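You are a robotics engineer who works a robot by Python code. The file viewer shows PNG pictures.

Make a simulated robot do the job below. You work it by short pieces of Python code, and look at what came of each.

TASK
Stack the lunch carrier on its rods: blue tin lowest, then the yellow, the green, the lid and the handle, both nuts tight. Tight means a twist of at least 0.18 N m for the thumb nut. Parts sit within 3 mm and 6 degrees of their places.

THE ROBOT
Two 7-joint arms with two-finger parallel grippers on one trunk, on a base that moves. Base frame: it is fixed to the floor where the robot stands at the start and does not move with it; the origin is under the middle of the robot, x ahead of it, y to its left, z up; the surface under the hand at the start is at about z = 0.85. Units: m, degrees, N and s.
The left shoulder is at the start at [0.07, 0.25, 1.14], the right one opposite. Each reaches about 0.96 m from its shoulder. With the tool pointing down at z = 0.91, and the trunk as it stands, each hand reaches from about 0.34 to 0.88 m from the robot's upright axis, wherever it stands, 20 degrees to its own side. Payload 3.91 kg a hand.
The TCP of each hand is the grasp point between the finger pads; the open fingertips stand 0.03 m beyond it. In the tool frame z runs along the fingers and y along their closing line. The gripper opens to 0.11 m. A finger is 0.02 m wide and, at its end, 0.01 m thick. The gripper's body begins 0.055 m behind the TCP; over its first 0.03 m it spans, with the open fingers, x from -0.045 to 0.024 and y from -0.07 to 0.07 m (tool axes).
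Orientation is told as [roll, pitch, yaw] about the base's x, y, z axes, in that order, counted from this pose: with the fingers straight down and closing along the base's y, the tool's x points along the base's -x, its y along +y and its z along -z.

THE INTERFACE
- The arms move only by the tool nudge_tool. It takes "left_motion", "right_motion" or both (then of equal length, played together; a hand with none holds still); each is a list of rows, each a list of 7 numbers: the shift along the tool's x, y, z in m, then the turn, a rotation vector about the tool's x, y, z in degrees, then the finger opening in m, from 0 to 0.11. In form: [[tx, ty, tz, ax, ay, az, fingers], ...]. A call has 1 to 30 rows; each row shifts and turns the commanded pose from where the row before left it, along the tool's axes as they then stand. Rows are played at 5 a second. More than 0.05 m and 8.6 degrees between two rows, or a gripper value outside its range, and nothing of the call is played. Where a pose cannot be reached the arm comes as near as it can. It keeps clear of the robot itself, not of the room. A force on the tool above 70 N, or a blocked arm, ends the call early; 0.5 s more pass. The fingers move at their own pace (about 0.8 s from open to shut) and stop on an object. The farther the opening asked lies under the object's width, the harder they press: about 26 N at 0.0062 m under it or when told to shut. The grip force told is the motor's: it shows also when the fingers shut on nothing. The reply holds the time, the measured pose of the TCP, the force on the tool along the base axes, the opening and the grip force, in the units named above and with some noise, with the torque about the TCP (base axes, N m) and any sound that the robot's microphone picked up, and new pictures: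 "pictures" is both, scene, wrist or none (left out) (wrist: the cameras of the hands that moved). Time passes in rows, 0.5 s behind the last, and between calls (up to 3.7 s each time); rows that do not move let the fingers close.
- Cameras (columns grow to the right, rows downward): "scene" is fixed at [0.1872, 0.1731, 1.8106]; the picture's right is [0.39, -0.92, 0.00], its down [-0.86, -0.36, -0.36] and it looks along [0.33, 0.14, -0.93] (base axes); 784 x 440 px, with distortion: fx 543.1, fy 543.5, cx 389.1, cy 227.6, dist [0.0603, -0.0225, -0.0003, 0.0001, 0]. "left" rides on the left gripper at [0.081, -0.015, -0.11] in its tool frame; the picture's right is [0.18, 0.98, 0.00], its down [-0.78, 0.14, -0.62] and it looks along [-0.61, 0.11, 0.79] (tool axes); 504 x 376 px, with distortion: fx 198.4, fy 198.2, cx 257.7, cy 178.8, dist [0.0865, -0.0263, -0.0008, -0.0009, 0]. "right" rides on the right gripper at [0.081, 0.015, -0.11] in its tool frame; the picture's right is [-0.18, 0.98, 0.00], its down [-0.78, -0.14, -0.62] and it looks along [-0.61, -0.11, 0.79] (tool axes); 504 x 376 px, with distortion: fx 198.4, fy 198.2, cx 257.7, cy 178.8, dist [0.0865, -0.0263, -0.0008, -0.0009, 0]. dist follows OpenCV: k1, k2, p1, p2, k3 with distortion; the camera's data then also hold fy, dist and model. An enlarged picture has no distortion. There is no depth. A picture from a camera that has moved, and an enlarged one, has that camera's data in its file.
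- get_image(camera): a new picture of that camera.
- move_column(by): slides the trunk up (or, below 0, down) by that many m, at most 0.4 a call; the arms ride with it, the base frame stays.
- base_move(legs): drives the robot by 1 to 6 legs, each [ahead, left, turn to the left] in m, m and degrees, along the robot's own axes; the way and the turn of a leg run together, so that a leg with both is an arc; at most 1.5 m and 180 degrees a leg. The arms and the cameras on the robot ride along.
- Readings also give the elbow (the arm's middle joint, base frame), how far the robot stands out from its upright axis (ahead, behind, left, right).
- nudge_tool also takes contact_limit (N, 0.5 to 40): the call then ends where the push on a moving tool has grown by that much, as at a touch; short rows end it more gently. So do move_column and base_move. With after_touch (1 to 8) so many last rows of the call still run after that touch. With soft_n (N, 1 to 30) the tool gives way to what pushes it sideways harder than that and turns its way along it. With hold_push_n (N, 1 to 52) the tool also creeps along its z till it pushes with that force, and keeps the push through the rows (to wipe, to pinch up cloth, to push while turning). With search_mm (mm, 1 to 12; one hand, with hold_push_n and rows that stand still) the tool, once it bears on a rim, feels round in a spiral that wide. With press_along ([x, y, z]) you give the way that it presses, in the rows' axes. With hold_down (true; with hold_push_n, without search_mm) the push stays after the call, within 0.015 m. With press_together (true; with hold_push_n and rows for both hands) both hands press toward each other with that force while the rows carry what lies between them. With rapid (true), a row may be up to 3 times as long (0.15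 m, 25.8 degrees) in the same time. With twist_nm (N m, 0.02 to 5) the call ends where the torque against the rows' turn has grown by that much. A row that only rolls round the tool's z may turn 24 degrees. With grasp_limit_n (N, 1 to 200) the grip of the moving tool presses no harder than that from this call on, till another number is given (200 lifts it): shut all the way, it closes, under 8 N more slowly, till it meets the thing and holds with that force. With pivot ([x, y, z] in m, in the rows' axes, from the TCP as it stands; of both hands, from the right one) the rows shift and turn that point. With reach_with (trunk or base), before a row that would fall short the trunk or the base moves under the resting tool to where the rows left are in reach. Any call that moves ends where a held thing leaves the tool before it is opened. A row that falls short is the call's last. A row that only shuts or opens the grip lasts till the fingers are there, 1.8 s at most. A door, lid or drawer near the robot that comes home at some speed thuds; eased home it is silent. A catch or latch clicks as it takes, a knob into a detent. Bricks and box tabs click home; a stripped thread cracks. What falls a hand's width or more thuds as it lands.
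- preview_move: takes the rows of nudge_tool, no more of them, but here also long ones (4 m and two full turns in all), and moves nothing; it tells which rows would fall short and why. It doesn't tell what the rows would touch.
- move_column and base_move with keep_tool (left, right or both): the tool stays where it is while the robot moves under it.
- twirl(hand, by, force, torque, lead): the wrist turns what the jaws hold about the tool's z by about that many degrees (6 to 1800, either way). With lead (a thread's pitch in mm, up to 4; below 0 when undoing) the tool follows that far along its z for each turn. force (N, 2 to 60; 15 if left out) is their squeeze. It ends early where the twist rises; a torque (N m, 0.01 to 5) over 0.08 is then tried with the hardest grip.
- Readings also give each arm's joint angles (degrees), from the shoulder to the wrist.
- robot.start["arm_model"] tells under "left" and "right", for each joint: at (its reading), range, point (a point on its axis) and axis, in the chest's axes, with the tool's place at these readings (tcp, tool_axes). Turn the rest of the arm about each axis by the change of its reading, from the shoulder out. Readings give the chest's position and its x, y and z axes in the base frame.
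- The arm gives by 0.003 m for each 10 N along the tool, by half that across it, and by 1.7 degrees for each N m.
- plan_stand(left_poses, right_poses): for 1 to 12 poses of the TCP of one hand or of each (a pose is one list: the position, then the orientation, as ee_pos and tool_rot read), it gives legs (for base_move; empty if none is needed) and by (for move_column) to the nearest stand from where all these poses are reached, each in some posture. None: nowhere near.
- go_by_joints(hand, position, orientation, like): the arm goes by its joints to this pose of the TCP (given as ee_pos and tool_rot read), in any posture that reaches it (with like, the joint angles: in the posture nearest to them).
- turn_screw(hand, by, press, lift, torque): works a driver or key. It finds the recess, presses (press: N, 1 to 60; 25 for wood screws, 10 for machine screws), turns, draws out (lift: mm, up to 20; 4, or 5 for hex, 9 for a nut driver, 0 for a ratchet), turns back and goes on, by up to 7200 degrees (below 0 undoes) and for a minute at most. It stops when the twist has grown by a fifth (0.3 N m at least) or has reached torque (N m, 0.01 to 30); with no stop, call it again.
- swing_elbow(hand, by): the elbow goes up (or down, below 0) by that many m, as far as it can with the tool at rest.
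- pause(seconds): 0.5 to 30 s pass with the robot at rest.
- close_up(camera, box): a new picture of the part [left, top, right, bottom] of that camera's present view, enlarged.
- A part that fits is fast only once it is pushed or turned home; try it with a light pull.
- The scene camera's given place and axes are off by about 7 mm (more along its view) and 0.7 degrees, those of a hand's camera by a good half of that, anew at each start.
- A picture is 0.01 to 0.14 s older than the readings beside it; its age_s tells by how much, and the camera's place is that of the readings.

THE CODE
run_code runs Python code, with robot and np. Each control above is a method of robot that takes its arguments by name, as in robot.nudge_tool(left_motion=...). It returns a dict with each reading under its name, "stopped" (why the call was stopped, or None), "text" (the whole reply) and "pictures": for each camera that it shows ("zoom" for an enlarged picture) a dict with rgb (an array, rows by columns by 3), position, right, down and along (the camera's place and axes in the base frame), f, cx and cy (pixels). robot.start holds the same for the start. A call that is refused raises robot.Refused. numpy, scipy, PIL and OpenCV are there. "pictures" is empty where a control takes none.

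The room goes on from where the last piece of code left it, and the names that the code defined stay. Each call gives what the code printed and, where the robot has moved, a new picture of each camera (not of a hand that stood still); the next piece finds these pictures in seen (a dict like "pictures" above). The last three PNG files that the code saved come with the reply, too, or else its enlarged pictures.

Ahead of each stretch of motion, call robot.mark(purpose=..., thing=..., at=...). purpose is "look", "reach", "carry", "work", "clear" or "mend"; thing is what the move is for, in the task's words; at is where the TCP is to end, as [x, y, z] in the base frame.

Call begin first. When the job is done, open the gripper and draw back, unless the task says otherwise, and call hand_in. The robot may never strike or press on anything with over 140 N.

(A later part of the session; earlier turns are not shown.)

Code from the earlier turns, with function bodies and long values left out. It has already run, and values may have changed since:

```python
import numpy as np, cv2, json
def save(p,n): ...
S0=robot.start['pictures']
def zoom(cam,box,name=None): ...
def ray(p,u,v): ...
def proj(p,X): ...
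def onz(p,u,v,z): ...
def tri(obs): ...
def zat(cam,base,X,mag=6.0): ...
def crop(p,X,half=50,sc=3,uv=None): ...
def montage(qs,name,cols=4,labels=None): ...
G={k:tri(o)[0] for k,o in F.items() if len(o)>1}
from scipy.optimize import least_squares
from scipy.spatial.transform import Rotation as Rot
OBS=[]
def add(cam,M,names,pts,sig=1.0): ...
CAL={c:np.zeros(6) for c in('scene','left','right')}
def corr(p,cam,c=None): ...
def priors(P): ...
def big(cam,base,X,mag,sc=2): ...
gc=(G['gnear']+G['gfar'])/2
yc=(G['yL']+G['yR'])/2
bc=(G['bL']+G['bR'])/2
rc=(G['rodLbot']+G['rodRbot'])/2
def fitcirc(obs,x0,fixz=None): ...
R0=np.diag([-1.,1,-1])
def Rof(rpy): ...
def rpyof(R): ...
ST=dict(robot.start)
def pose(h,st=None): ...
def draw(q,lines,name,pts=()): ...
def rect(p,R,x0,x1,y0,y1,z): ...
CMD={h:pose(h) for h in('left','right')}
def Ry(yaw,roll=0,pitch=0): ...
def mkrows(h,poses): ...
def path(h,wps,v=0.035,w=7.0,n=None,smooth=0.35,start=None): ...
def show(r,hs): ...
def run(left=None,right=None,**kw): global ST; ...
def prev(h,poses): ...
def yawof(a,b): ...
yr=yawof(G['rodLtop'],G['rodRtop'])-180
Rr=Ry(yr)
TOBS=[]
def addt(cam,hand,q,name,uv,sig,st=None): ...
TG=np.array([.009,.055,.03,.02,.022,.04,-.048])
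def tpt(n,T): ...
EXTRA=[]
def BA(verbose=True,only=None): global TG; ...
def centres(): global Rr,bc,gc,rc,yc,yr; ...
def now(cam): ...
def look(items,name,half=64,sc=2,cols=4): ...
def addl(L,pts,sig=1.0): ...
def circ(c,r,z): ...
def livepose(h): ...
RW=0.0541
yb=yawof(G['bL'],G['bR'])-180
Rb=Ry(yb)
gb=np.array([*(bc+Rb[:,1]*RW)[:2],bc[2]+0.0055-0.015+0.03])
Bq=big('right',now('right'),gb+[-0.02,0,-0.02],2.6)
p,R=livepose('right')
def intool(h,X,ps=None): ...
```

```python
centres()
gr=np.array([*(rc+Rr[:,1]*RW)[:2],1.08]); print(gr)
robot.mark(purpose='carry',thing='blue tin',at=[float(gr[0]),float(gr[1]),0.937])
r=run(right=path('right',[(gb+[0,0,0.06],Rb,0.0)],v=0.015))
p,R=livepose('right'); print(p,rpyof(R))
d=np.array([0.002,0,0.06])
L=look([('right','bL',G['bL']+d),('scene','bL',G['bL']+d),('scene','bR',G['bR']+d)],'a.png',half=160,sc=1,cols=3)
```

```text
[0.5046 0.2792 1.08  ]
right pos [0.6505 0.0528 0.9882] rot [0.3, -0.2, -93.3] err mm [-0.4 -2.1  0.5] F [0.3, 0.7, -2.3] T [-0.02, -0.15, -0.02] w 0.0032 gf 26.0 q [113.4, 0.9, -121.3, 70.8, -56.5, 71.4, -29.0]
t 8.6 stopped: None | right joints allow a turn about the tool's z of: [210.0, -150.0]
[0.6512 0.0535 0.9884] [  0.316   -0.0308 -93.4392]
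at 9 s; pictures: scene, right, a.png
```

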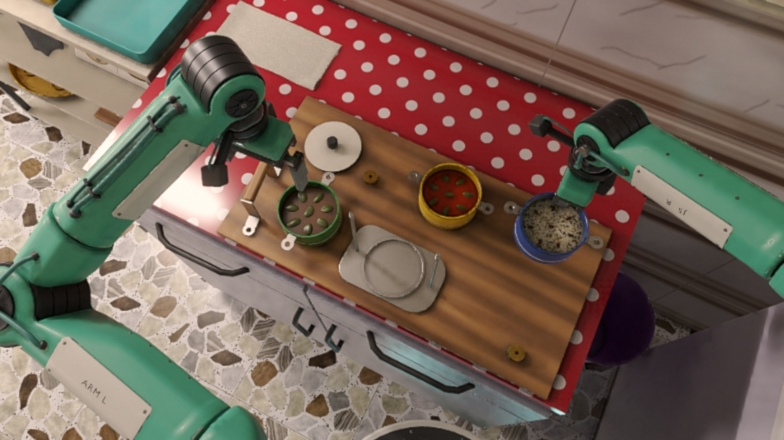

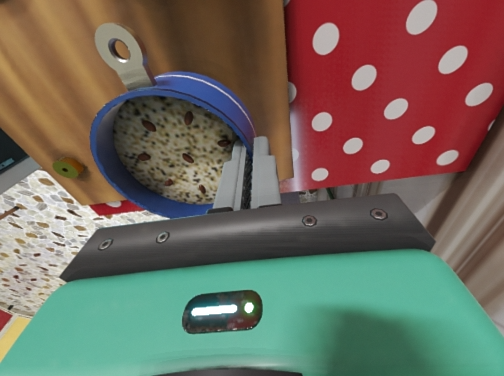

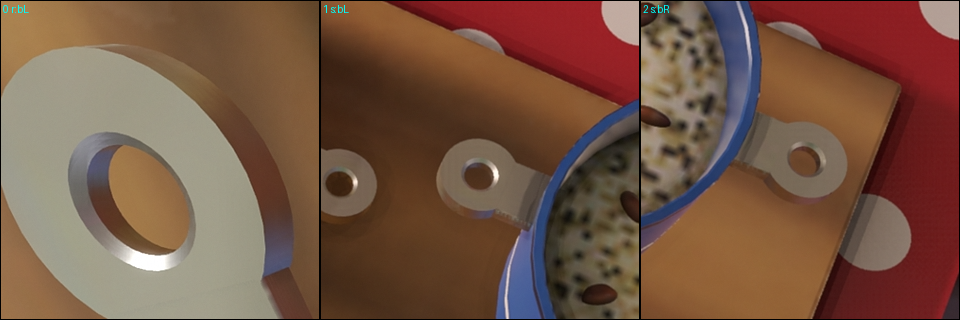

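```python
def cq(l): return corr(l[2],l[0])
XL,e=tri([(cq(L[0]),132,201),(cq(L[1]),479,174)]); XR=onz(cq(L[2]),805,158,XL[2]); ps=livepose('right')
print(XL,e,XR,np.linalg.norm(XL-XR)); 
tL,tR=intool('right',XL,ps),intool('right',XR,ps); print(tL,tR)
def placepose(tA,tB,A,B,z,tilt=None):
    """level hand pose that puts tool points tA,tB over world points A,B; z = height of their middle"""
    a=np.degrees(np.arctan2(*(A-B)[[1,0]])-np.arctan2(*(R0@(tA-tB))[[1,0]]))
    R=Ry(a); m=(A+B)/2; p=np.array([m[0],m[1],z])-R@((tA+tB)/2); return p,R
pg,Rg=placepose(tL,tR,G['rodLtop'],G['rodRtop'],G['rodLtop'][2]+0.016); print(pg,rpyof(Rg))
c=CMD['right'][0]
P=path('right',[(np.array([c[0]-0.01,c[1]+0.03,1.11]),Rg,0),(np.array([0.57,0.18,1.135]),Rg,0),(np.array([pg[0],pg[1],1.135]),Rg,0),(pg,Rg,0)],v=0.028)
print(len(P)); r=prev('right',P)
r=run(right=P)
```

```text
[0.5994 0.1306 0.9672] [0.4, 0.4] [ 0.5954 -0.0167  0.9672] 0.14729299043326496
[ 0.0739 -0.0564  0.0208] [-0.0734 -0.0517  0.0209]
[0.5044 0.2772 1.0809] [  0.       0.     -95.4985]
17
every row is in reach
right pos [0.5042 0.2763 1.08  ] rot [-0.1, -0.5, -95.1] err mm [-0.2 -0.9 -0.9] F [-0.6, 0.2, -2.2] T [-0.02, -0.15, 0.06] w 0.0032 gf 26.0 q [111.1, -21.0, -95.3, 59.2, -66.6, 89.4, -5.8]
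t 13.2 stopped: None | right joints allow a turn about the tool's z of: [50.0, -160.0]
at 13 s; pictures: scene, right
```

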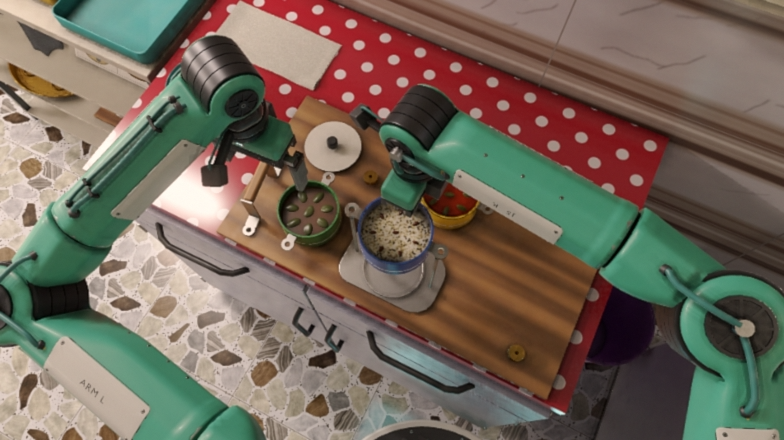

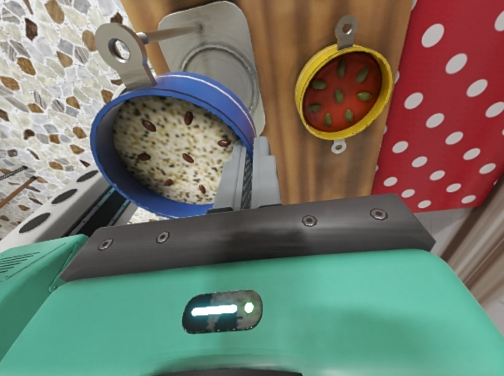

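```python
ps=livepose('right'); XL=ps[0]+ps[1]@tL; XR=ps[0]+ps[1]@tR; print(ps[0],rpyof(ps[1]),XL,XR)
dz=np.array([0,0,-0.006])
L=look([('right','lugL',XL+dz),('left','lugL',XL+dz),('scene','lugL',XL+dz),('scene','lugR',XR+dz)],'a.png',half=160,sc=2,cols=2)
L2=look([('right','yL',G['yL']),('right','yR',G['yR']),('right','rodLbot',G['rodLbot'])],'b.png')
```

```text
[0.5042 0.2748 1.0797] [ -0.1039  -0.233  -95.2759] [0.4547 0.3534 1.0587] [0.446  0.2064 1.0592]
at 13 s; pictures: a.png, b.png
```

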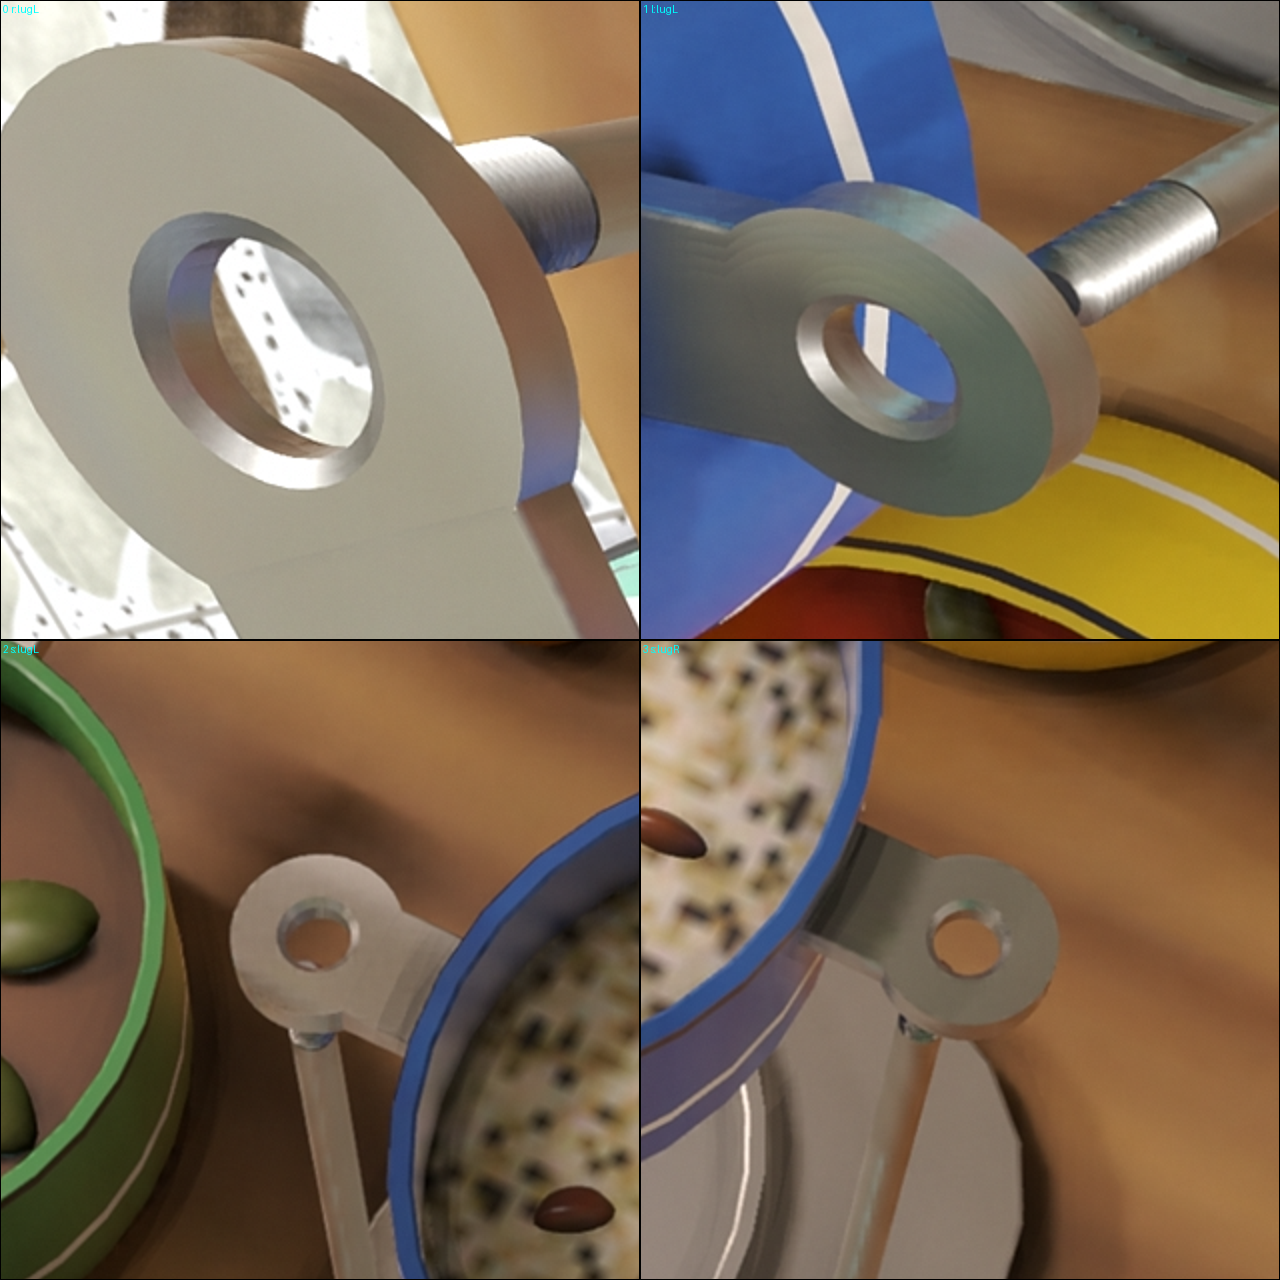

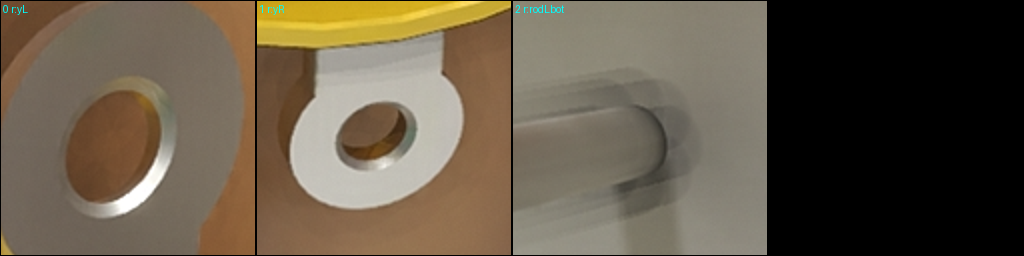

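```python
o=[(cq(L[0]),256,350),(cq(L[1]),878,367),(cq(L[2]),319,936)]
print(tri(o),tri(o[1:]),G['rodLtop'])
X1=tri(o[1:])[0]; X2=onz(cq(L[3]),969,938,X1[2]); print(X2,G['rodRtop'],np.linalg.norm(X1-X2))
print('offs',(X1-G['rodLtop'])*1000,(X2-G['rodRtop'])*1000)
print('right cam sees',onz(cq(L2[0]),117,146,G['yL'][2])-G['yL'],onz(cq(L2[1]),377,136,G['yL'][2])-G['yR'],onz(cq(L2[2]),636,143,G['rodLbot'][2])-G['rodLbot'])
# sizes
a=[onz(cq(L[2]),*uv,X1[2]) for uv in[(277,938),(361,933),(283,940),(352,938),(230,936),(319,853),(319,1013)]]
print('chamfer dia',np.linalg.norm(a[0]-a[1]),'hole',np.linalg.norm(a[2]-a[3]),'outer',np.linalg.norm(a[5]-a[6]))
print('rod dia',np.linalg.norm(onz(cq(L[2]),298,1080,1.0)-onz(cq(L[2]),340,1074,1.0)))
```

```text
(array([0.4553, 0.3529, 1.0606]), [0.4, 0.5, 0.5]) (array([0.4547, 0.353 , 1.0615]), [0.1, 0.1]) [0.4553 0.3565 1.044 ]
[0.4461 0.206  1.0615] [0.4459 0.2088 1.044 ] 0.14725585589962426
offs [-0.5422 -3.4307 17.5246] [ 0.2631 -2.7461 17.5213]
right cam sees [-0.001 -0.001  0.   ] [-0.0009 -0.001   0.    ] [-0.0009 -0.001   0.    ]
chamfer dia 0.010525805189485512 hole 0.008637976672403926 outer 0.021814061606275227
rod dia 0.0056876038711369025
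at 13 s; pictures: none, as the robot has not moved
```

```python
def shifted(h,d=(0,0,0),dyaw=0,about=None):
    p,R=CMD[h]; Q=Rot.from_euler('z',dyaw,degrees=True).as_matrix(); c=p if about is None else np.array(about)
    return c+Q@(p-c)+np.array(d),Q@R
q,Q=shifted('right',[0.0001,0.0031,-0.008],-0.3,about=rc)
r=run(right=path('right',[(q,Q,0)],n=3))
ps=livepose('right'); XL=ps[0]+ps[1]@tL; XR=ps[0]+ps[1]@tR; print(ps[0],rpyof(ps[1]),XL,XR)
L=look([('right','lugL',XL),('left','lugL',XL),('scene','lugL',XL),('scene','lugR',XR)],'a.png',half=100,sc=2,cols=2)
```

```text
right pos [0.5036 0.2771 1.0732] rot [0.1, -0.4, -95.7] err mm [-0.8 -2.9  0.3] F [0.7, 0.0, -2.4] T [-0.02, -0.17, 0.02] w 0.0032 gf 26.0 q [110.6, -21.5, -95.9, 59.1, -67.0, 88.8, -5.1]
t 14.2 stopped: None | right joints allow a turn about the tool's z of: [40.0, -160.0]
[0.5049 0.2779 1.0719] [ -0.0596  -0.2805 -95.7827] [0.4561 0.3569 1.0508] [0.4461 0.21   1.0514]
at 14 s; pictures: scene, right, a.png
```

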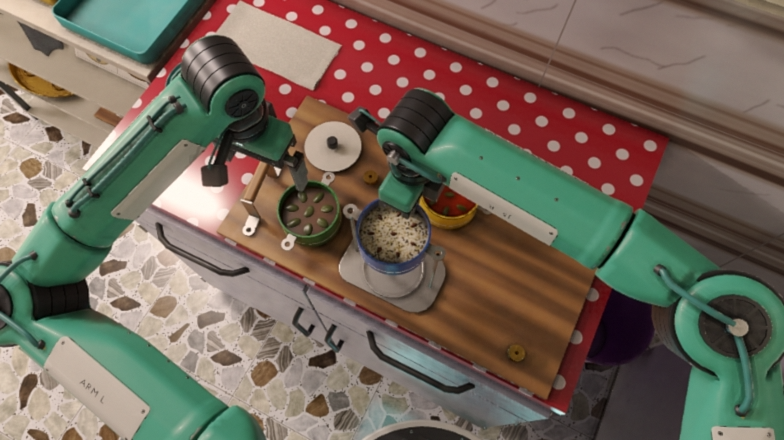

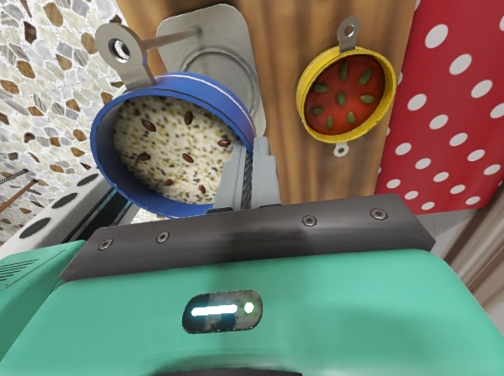

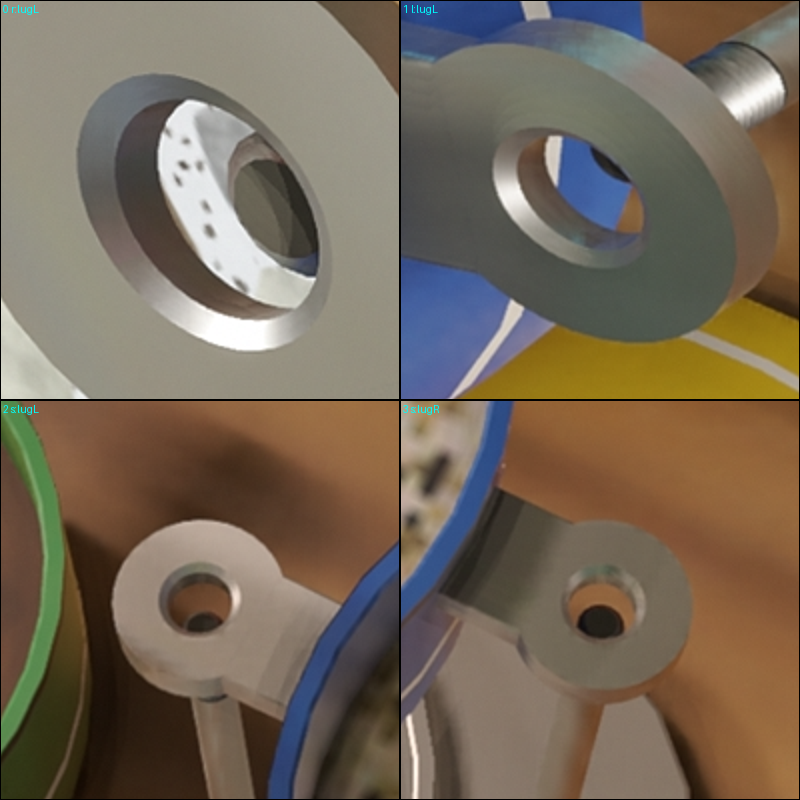

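```python
q,Q=CMD['right']
P=path('right',[(q+[0,0,-0.015],Q,0)],n=3,smooth=0)+path('right',[(np.array([q[0],q[1],0.96]),Q,0)],n=5,smooth=0,start=(q+[0,0,-0.015],Q,0))+path('right',[(np.array([q[0],q[1],0.932]),Q,0)],n=6,smooth=0,start=(np.array([q[0],q[1],0.96]),Q,0))
r=prev('right',P)
if 'every row' in r['text']:
    r=run(right=P,contact_limit=5)
    print(livepose('right')[0])
    save(big('scene',now('scene'),[0.45,0.28,0.92],4),'a.png'); save(big('left',now('left'),[0.45,0.30,0.9],2.5),'b.png')
```

```text
every row is in reach
right pos [0.5043 0.2783 0.9357] rot [-0.1, -0.4, -95.5] err mm [-0.1 -1.7  3.7] F [0.1, -0.4, -2.0] T [-0.01, -0.14, 0.0] w 0.0032 gf 26.1 q [100.2, -22.2, -105.1, 62.5, -72.7, 78.1, -2.9]
t 20.6 stopped: stopped in row 14 (right hand): the force on the tool changed by as much as was asked; the commanded pose now lies on the row's line, as far along as the tool got | right joints allow a turn about the tool's z of: [170.0, -170.0] / stopped in row 14 (right hand): the force on the tool changed by as much as was asked; the commanded pose now lies on the row's line, as far along as the tool got
[0.5049 0.2772 0.9339]
at 21 s; pictures: scene, right, a.png, b.png
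```

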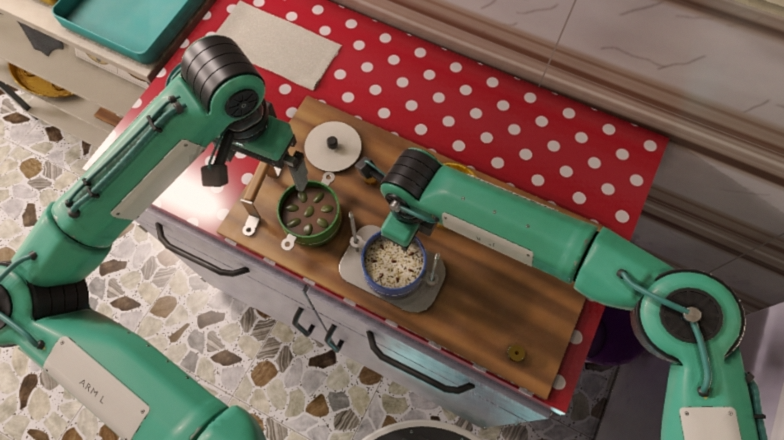

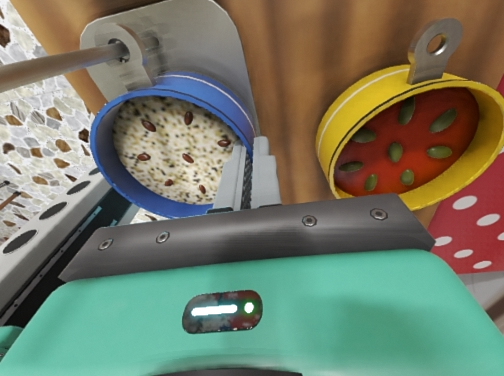

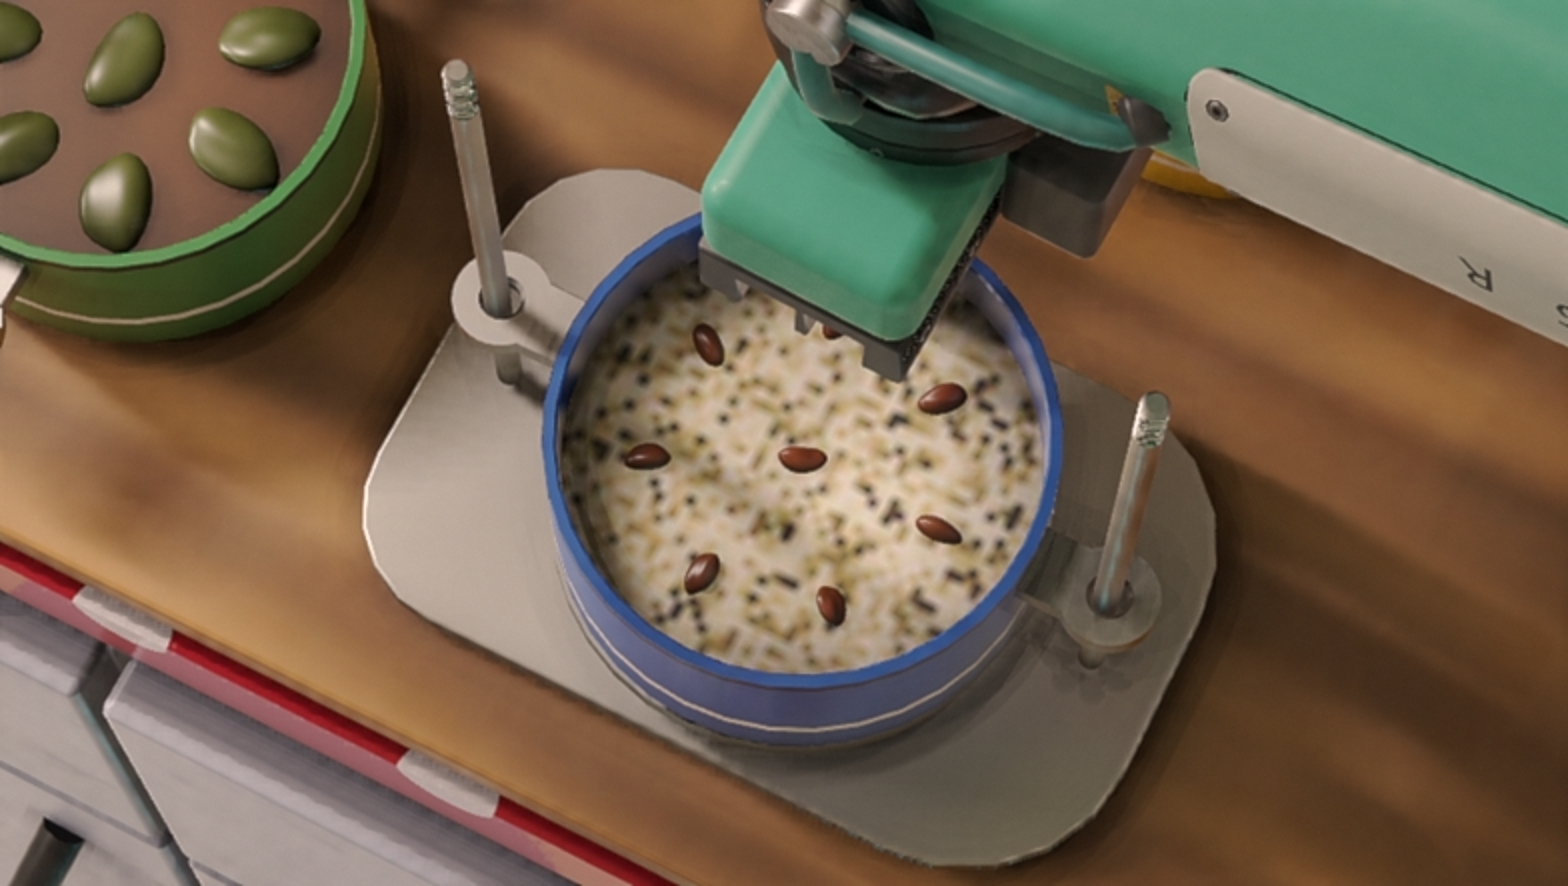

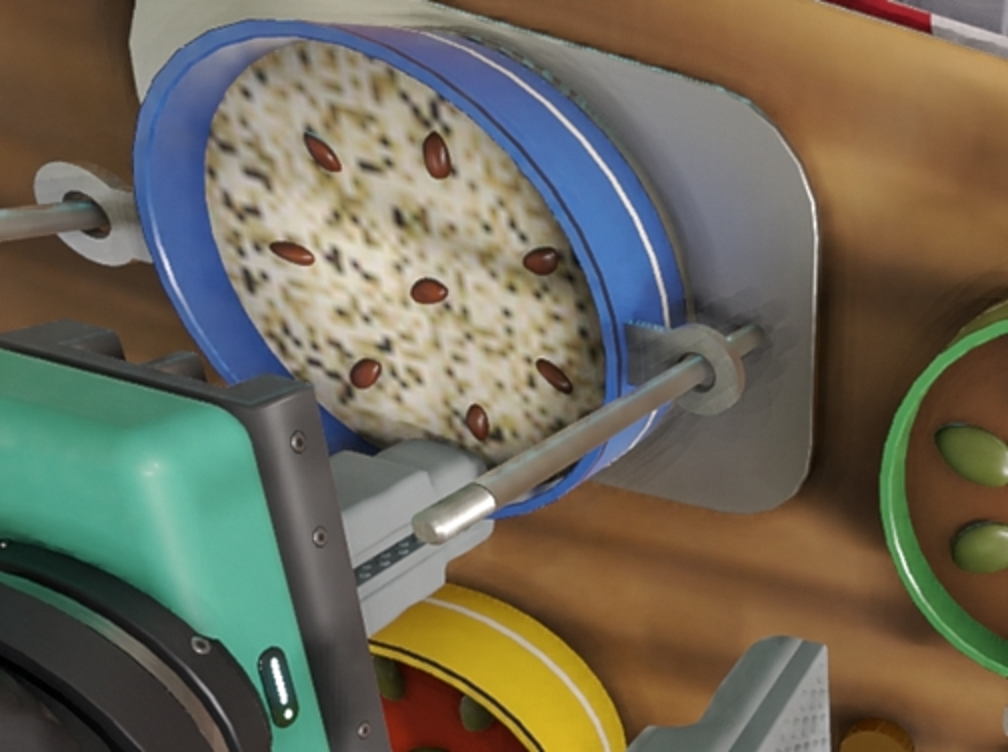

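```python
q,Q=CMD['right']
park=np.array([0.375,0.04,1.13])
robot.mark(purpose='clear',thing='blue tin',at=park.tolist())
q1=q+[0,0,-0.0008]
P=[(q1,Q,0.008),(q1,Q,0.016),(q1,Q,0.016)]+path('right',[(q+[0,0,0.04],Q,0.016),(np.array([q[0]+0.005,q[1]-0.005,1.10]),Q,0.02),(np.array([0.49,0.20,1.13]),Ry(-75),0.03),(park,Ry(-5),0.04)],start=(q1,Q,0.016),v=0.035)
print(len(P)); prev('right',P)
yy=yawof(G['yL'],G['yR']); Ryl=Ry(yy); gy=np.array([*(yc-Ryl[:,1]*RW)[:2],0.9277]); print(yy,gy)
Rr2=Ry(yr+180); gr2=np.array([*(rc-Rr2[:,1]*RW)[:2],0.985])
gang=yawof(G['gfar'],G['gnear']); Rgn=Ry(gang); gg=np.array([*(gc+Rgn[:,1]*RW)[:2],0.9277]); print(gang,gg)
r=prev('left',[(np.array([0.62,0.33,1.11]),Ry(60),.02),(gy+[0,0,.05],Ryl,.02),(gy,Ryl,.02),(gy+[0,0,.2],Ryl,0),(gr2+[0,0,.15],Rr2,0),(gr2,Rr2,0),(gr2+[0,0,.11],Rr2,0.02),(gg+[0,0,.15],Rgn,.02),(gg,Rgn,.02),(gg+[0,0,.2],Rgn,0),(gr2+[0,0,.15],Rr,0),(gr2+[0,0,.05],Rr,0)])
```

```text
23
every row is in reach
86.65979928716033 [0.6682 0.2362 0.9277]
-3.5456447370708255 [0.4822 0.5161 0.9277]
left hand would fall short: row 5, 6, 7, 8, 9, 10, 11, 12 (row 5: the arm would meet the other arm; short by 0.113 m and 0.0 degrees; the last pose is in reach with the trunk moved by -0.1 m; with reach_with the robot looks for a place from which the rows are in reach)
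at 21 s; pictures: scene
```

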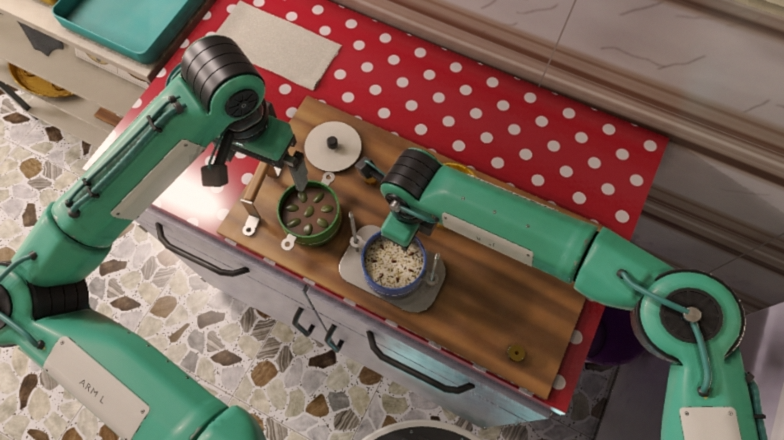

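```python
r=run(right=P)
r=prev('left',[(np.array([0.62,0.33,1.11]),Ry(60),.02),(gy+[0,0,.05],Ryl,.02),(gy,Ryl,.02),(gy+[0,0,.2],Ryl,0),(gr2+[0,0,.15],Rr2,0),(gr2,Rr2,0),(gr2+[0,0,.11],Rr2,0.02),(gg+[0,0,.15],Rgn,.02),(gg,Rgn,.02),(gg+[0,0,.2],Rgn,0),(gr2+[0,0,.15],Rr,0),(gr2+[0,0,.05],Rr,0)])
Ry2=Ry(yy-180)
r=prev('left',[(np.array([0.62,0.33,1.11]),Ry(-60),.02),(gy+[0,0,.05],Ry2,.02),(gy,Ry2,.02),(gy+[0,0,.2],Ry2,0),(gr2+[0,0,.15],Rr,0),(gr2,Rr,0),(gr2+[0,0,.11],Rr,0.02),(gg+[0,0,.15],Rgn,.02),(gg,Rgn,.02),(gg+[0,0,.2],Rgn,0),(gr2+[0,0,.15],Rr,0),(gr2+[0,0,.05],Rr,0)])
L=look([('right','rodRtop',G['rodRtop']),('right','rodLtop',G['rodLtop']),('right','nut2',G['nut2']),('scene','rodRtop',G['rodRtop']),('scene','rodLtop',G['rodLtop']),('left','rodLtop',G['rodLtop']),('right','yR',G['yR'])],'a.png')
save(big('right',now('right'),[0.45,0.25,0.9],3),'b.png')
```

```text
right pos [0.3726 0.0394 1.1298] rot [-0.1, -0.2, -5.0] err mm [-2.4 -0.6 -0.2] F [0.0, 0.2, 0.3] T [-0.01, 0.0, -0.02] w 0.0391 gf 0.0 q [109.3, 13.5, -78.7, 114.6, -66.7, 95.9, -70.9]
t 26.6 stopped: None | right joints allow a turn about the tool's z of: [300.0, -100.0]
every row is in reach
every row is in reach
at 27 s; pictures: scene, right, a.png, b.png
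```

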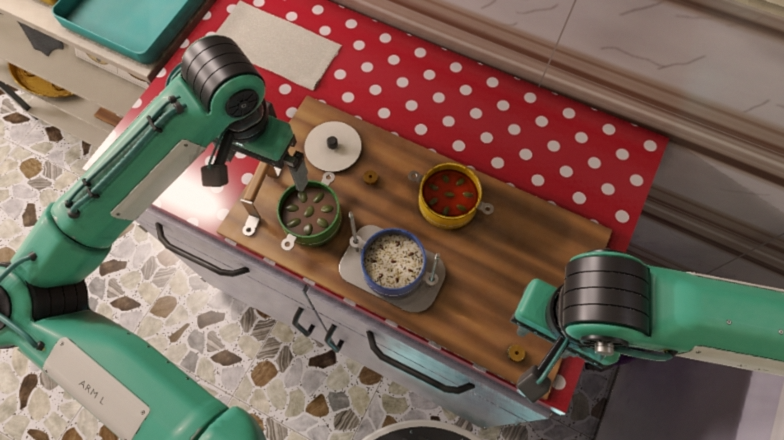

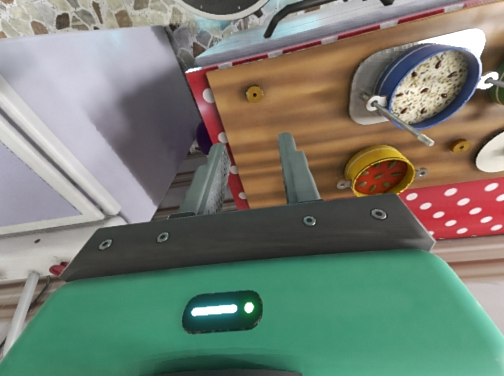

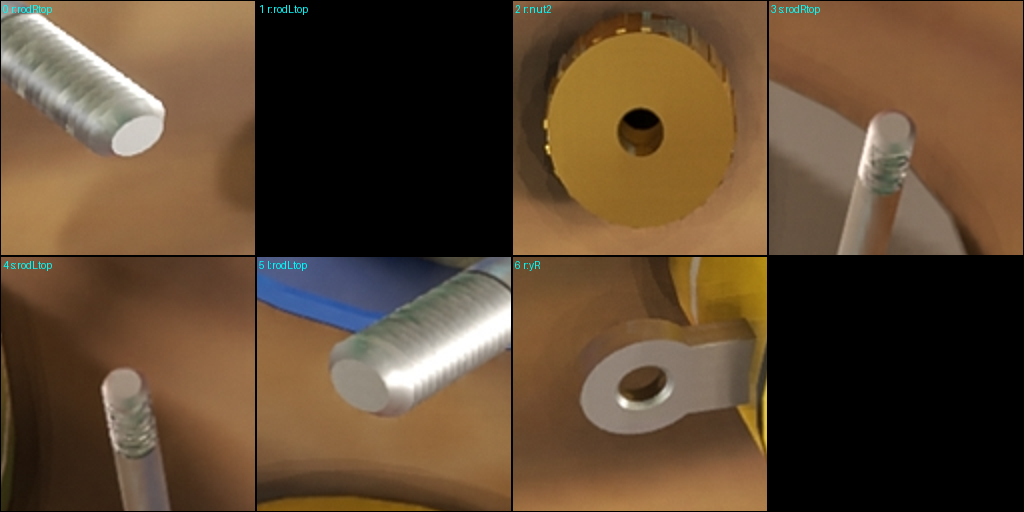

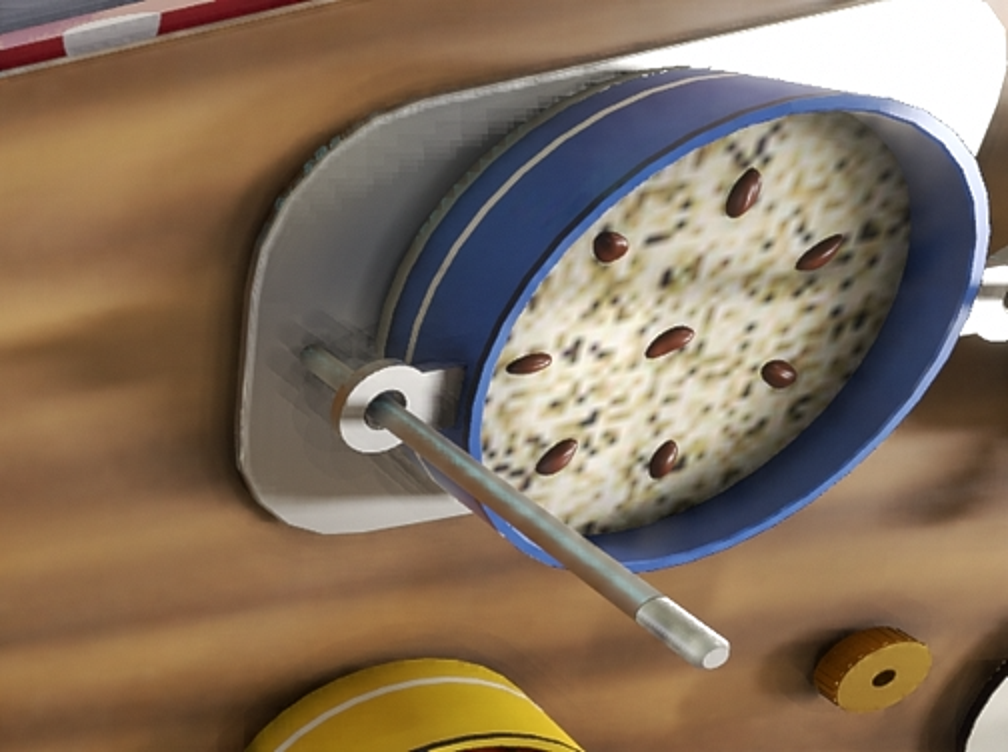

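```python
addl(L,[(138,135),None,(640,131),(893,128),(124,384),(360,386),(644,387)],sig=1.8)
addl(L2,[(117,146),(377,136),(636,143)],sig=2.0)
BA(only=['rod','y','nut']); centres()
yy=yawof(G['yL'],G['yR']); Ryl=Ry(yy); gy=np.array([*(yc-Ryl[:,1]*RW)[:2],yc[2]+0.0205]); print(yy,gy)
robot.mark(purpose='reach',thing='yellow tin',at=gy.tolist())
CMD['left']=livepose('left')
r=run(left=path('left',[(np.array([0.58,0.42,1.115]),Ry(35),.06),(gy+[-0.005,0.015,0.11],Ryl,.02),(gy+[0,0,.04],Ryl,.016)]))
ps=livepose('left'); print(ps[0],rpyof(ps[1]))
L=look([('left','yR',G['yR']),('left','nut1',G['nut1']),('scene','yL',G['yL']),('scene','yR',G['yR'])],'a.png',half=128,sc=1)
Bq=big('left',now('left'),yc,2.4)
draw(Bq,[(circ(yc,0.056,yc[2]+0.0055),'red'),(circ(yc,0.053,yc[2]-0.0125),'cyan')],'b.png')
```

```text
scene [-0.4  4.6 -4. ] [ 0.3  -0.35 -0.44]
left [-2.3 -0.4 -4.1] [-0.19  0.08 -0.08]
right [4.3 0.4 6.6] [-0.12 -0.02 -0.38]
nut1 [0.5998 0.3953 0.8734] [0.5 0.4 1.1]
nut2 [0.3947 0.0313 0.8733] [0.4 0.3 1.1]
rodLbot [0.4548 0.3564 0.8666] [0.5 0.4 1.4]
rodLtop [0.4548 0.3563 1.0448] [0.3 0.2 1.1]
rodRbot [0.4455 0.2091 0.8666] [0.5 0.4 1.4]
rodRtop [0.4455 0.2089 1.0448] [0.4 0.3 1.1]
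yL [0.6177 0.3131 0.908 ] [0.5 0.4 1.2]
yR [0.6093 0.1656 0.908 ] [0.4 0.3 1.2]
TG [ 0.0097  0.0555  0.0298  0.0234  0.0251  0.0457 -0.0636] rms 0.45 [('left', 'rodLtop', array([ 2.1, -0.3]))]
86.72256735254348 [0.6675 0.2362 0.9285]
left pos [0.6658 0.2364 0.9681] rot [0.2, -0.2, 86.8] err mm [-1.7  0.2 -0.4] F [0.6, 0.4, -0.3] T [-0.01, -0.01, -0.03] w 0.0164 gf 0.2 q [89.3, 39.3, -86.1, 85.7, 89.1, -93.5, 133.3]
t 30.9 stopped: None | left joints allow a turn about the tool's z of: [300.0, -40.0]
[0.6662 0.237  0.9699] [ 0.3108 -0.1898 87.0321]
at 31 s; pictures: scene, left, a.png, b.png
```

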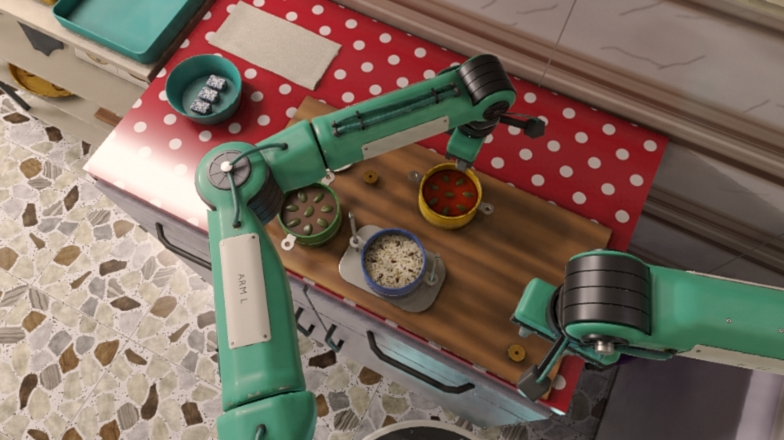

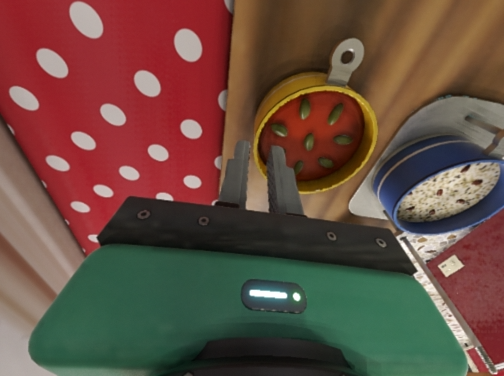

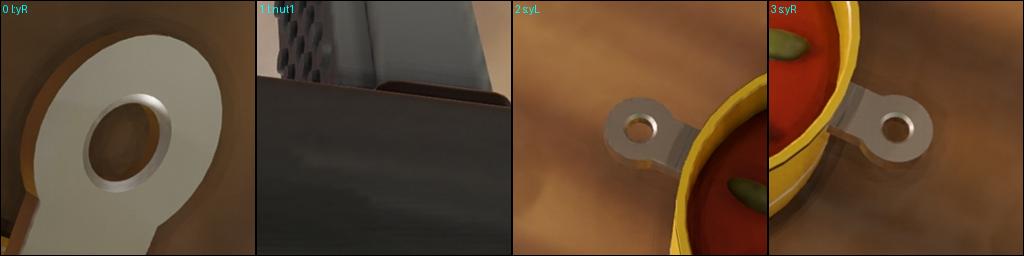

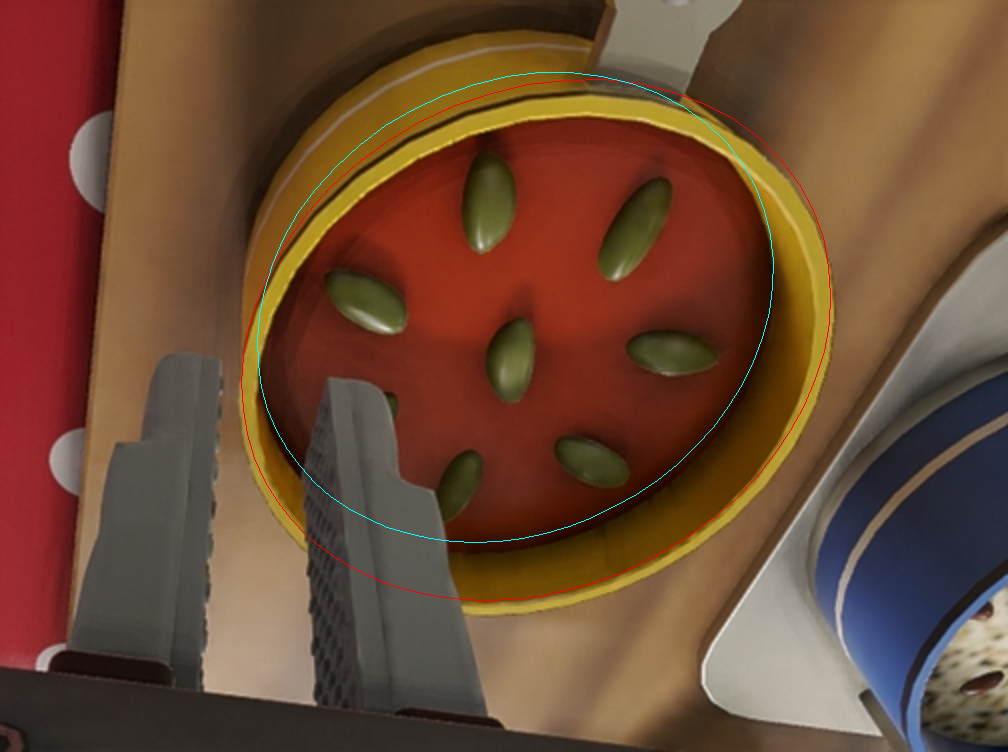

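```python
addl(L,[(127,143),None,(640,128),(897,129)],sig=1.0)
def BA(verbose=True,only=None):
    global TG
    names=sorted({o['name'] for o in OBS}); cams=['scene','left','right']
    AL=OBS+TOBS
    views=sorted({(o['cam'],)+tuple(o['p']['position']) for o in OBS if o['cam']!='scene'})
    for o in AL:
        p=o['p']; R=np.array([p['right'],p['down'],p['along']],float).T; U,_,Vt=np.linalg.svd(R); o['R']=U@Vt
        k=(o['cam'],)+tuple(p['position']); o['view']=views.index(k) if (k in views and 'pose' not in o) else None
    nb=18+3*len(names)
    x0=np.concatenate([CAL[c] for c in cams]+[G[n] for n in names]+[np.zeros(6*len(views))]+[TG])
    def unpack(x): return {c:x[6*i:6*i+6] for i,c in enumerate(cams)},{n:x[18+3*i:21+3*i] for i,n in enumerate(names)},x[-7:],x[nb:-7].reshape(-1,6)
    def res(x,split=False):
        C,P,T,V=unpack(x); r=[]; RC={c:Rot.from_rotvec(C[c][3:]).as_matrix() for c in cams}
        for o in AL:
            X=o['pose'][0]+o['pose'][1]@tpt(o['name'],T) if 'pose' in o else P[o['name']]
            p=o['p']; e=X-p['position']
            if o['view'] is not None:
                v=V[o['view']]; e=e+v[:3]+np.cross(v[3:],e)
            d=RC[o['cam']].T@(o['R'].T@e-C[o['cam']][:3])
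            sg=0.0003*o['sig']*(2.5 if ('pose' in o and o['cam']=='scene') else 1)
            r+=[(d[0]-(o['uv'][0]-p['cx'])/p['f']*d[2])/sg,(d[1]-(o['uv'][1]-p['cy'])/p['f']*d[2])/sg]
        if split: return np.array(r).reshape(-1,2)
        for c in cams:
            s=1 if c=='scene' else 0.7
            r+=list(C[c][:3]/(np.array([.004,.004,.007])*s))+list(C[c][3:]/np.radians(0.45*s))
        r+=list((V[:,:3]/0.0006).ravel())+list((V[:,3:]/np.radians(0.1)).ravel())
        r+=priors(P)+[(T[1]-.055)/.0007,(T[2]-.03)/.001,(T[3]-.0238)/.0006]
        for e in EXTRA: r+=list(e(P))
        return np.array(r)
    s=least_squares(res,x0,x_scale=0.001)
    C,P,TG,V=unpack(s.x); CAL.update(C); G.update(P)
    cov=np.linalg.inv(s.jac.T@s.jac); sd=np.sqrt(np.diag(cov))
    if verbose:
        for c in cams: print(c,(C[c][:3]*1000).round(1),np.degrees(C[c][3:]).round(2))
        for i,n in enumerate(names):
            if only is None or any(n.startswith(k) for k in only): print(n,P[n],(sd[18+3*i:21+3*i]*1000).round(1))
        print('views',[(k[0],(v[:3]*1000).round(1)) for k,v in zip(views,V)])
        rr=res(s.x,True); print('TG',TG,'rms',np.sqrt((rr**2).mean()).round(2),[(o['cam'],o['name'],e.round(1)) for o,e in zip(AL,rr) if np.abs(e).max()>1.5])
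BA(); centres()
Bq=big('left',now('left'),yc,2.4)
draw(Bq,[(circ(yc,0.056,yc[2]+0.0055),'red'),(circ(yc,0.053,yc[2]-0.0125),'cyan')],'b.png')
```

```text
scene [-0.2  4.5 -4.2] [ 0.3  -0.37 -0.47]
left [-2.2 -0.5 -4.7] [-0.25  0.05 -0.15]
right [4.3 0.5 6. ] [-0.06 -0.06 -0.38]
bL [0.6008 0.1326 0.9084] [0.4 0.4 1.3]
bR [ 0.5915 -0.015   0.9084] [0.6 0.5 1.3]
corner [0.3858 0.6145 0.8636] [1.  2.6 5.9]
gfar [0.5518 0.4575 0.9091] [0.5 0.5 1.3]
gnear [0.4042 0.4666 0.9091] [0.5 0.5 1.3]
hfar [0.558  0.5741 0.867 ] [0.8 1.  2.1]
hnear [0.4109 0.5594 0.867 ] [0.6 0.8 2.1]
knob [0.6326 0.4918 0.8919] [0.7 0.6 1.4]
nut1 [0.599  0.3953 0.8748] [0.6 0.4 1.3]
nut2 [0.3942 0.0316 0.8748] [0.5 0.4 1.3]
rodLbot [0.4545 0.3567 0.8673] [0.5 0.5 1.4]
rodLtop [0.4545 0.3566 1.0454] [0.4 0.3 1.1]
rodRbot [0.4453 0.2094 0.8673] [0.5 0.4 1.4]
rodRtop [0.4453 0.2091 1.0454] [0.4 0.3 1.1]
yL [0.6175 0.3134 0.9086] [0.5 0.4 1.3]
yR [0.6089 0.1658 0.9086] [0.4 0.4 1.3]
views [('left', array([ 0.1, -0.7,  0.5])), ('left', array([ 0.1, -0.1,  0.4])), ('left', array([0.1, 0.7, 0. ])), ('right', array([ 0. , -0. , -0.5])), ('right', array([-0.1, -0.1,  0.2])), ('right', array([-0. , -0.1, -0. ])), ('right', array([ 0.5,  0.3, -0.4]))]
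TG [ 0.0097  0.0557  0.0299  0.0237  0.0251  0.0457 -0.0641] rms 0.31 []
at 31 s; pictures: b.png
```

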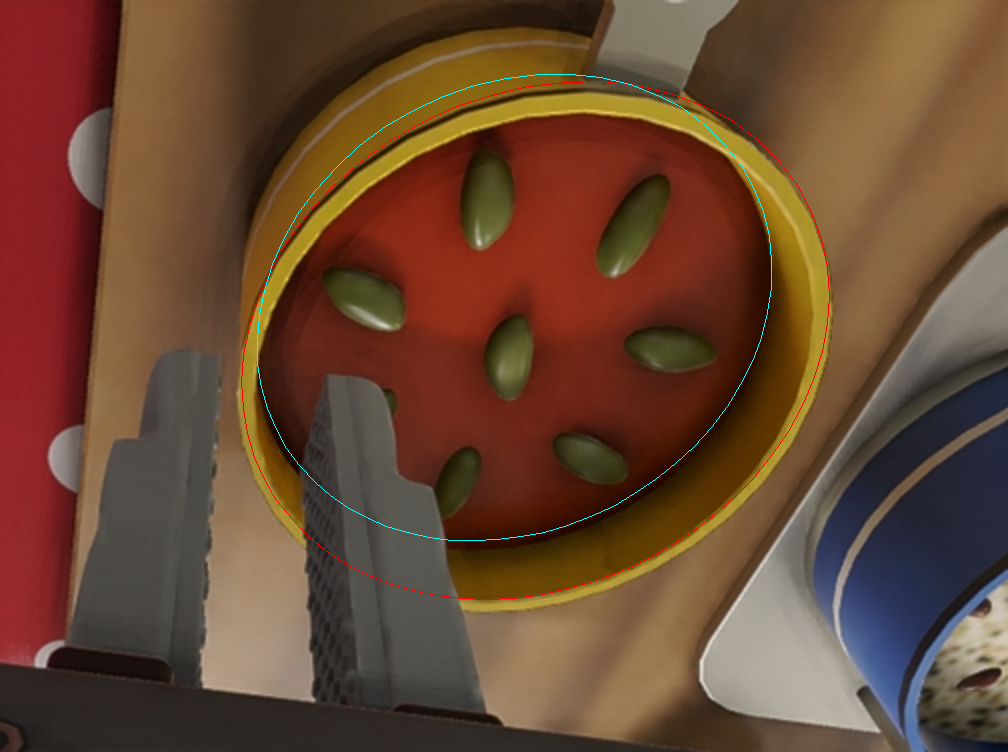

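```python
def sync(h):
    a=livepose(h); b=pose(h); 
    CMD[h]=((a[0]+b[0])/2, Rot.from_matrix([a[1],b[1]]).mean().as_matrix())
sync('left')
yy=yawof(G['yL'],G['yR']); Ryl=Ry(yy); gy=np.array([*(yc-Ryl[:,1]*0.054)[:2],0.9288])+[0,0.001,0]; print(gy)
r=run(left=path('left',[(gy+[0,0,0.02],Ryl,0.016),(gy,Ryl,0.016)],v=0.012))
p=pose('left')[0]; F=np.array(r['left_wrist_force'])
if np.linalg.norm(p-gy)<0.003 and np.linalg.norm(F)<2.5:
    r=run(left=[(gy,Ryl,0.0)])
    if 0.002<r['left_gripper_width']<0.005:
        robot.mark(purpose='carry',thing='yellow tin',at=[0.504,0.279,0.985])
        r=run(left=path('left',[(gy+[0,0,0.06],Ryl,0.0)],v=0.015))
        d=np.array([0,0,0.06])
        L=look([('left','yR',G['yR']+d),('right','yR',G['yR']+d),('scene','yR',G['yR']+d),('scene','yL',G['yL']+d)],'a.png',half=128,sc=1)
```

```text
[0.6671 0.2375 0.9288]
left pos [0.6685 0.2371 0.929 ] rot [-0.5, 0.1, 86.4] err mm [ 1.4 -0.4  0.2] F [0.3, 0.1, -0.4] T [0.0, -0.03, 0.01] w 0.0164 gf 0.2 q [85.9, 39.5, -86.7, 85.6, 86.4, -89.9, 132.4]
t 32.5 stopped: None | left joints allow a turn about the tool's z of: [300.0, -40.0]
left pos [0.6678 0.2373 0.9272] rot [-0.1, 0.2, 86.4] err mm [ 0.7 -0.2 -1.6] F [0.6, -0.7, 0.1] T [-0.01, 0.06, 0.03] w 0.0037 gf 25.8 q [85.8, 39.5, -86.7, 85.6, 86.5, -90.0, 132.4]
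t 33.1 stopped: None | left joints allow a turn about the tool's z of: [300.0, -40.0]
left pos [0.6668 0.2367 0.9895] rot [-0.3, 0.1, 86.3] err mm [-0.3 -0.8  0.7] F [0.2, 0.1, -2.6] T [0.0, -0.12, -0.01] w 0.0037 gf 26.0 q [90.9, 39.4, -85.0, 85.6, 89.9, -95.2, 132.5]
t 34.6 stopped: None | left joints allow a turn about the tool's z of: [300.0, -40.0]
at 35 s; pictures: scene, left, a.png
```

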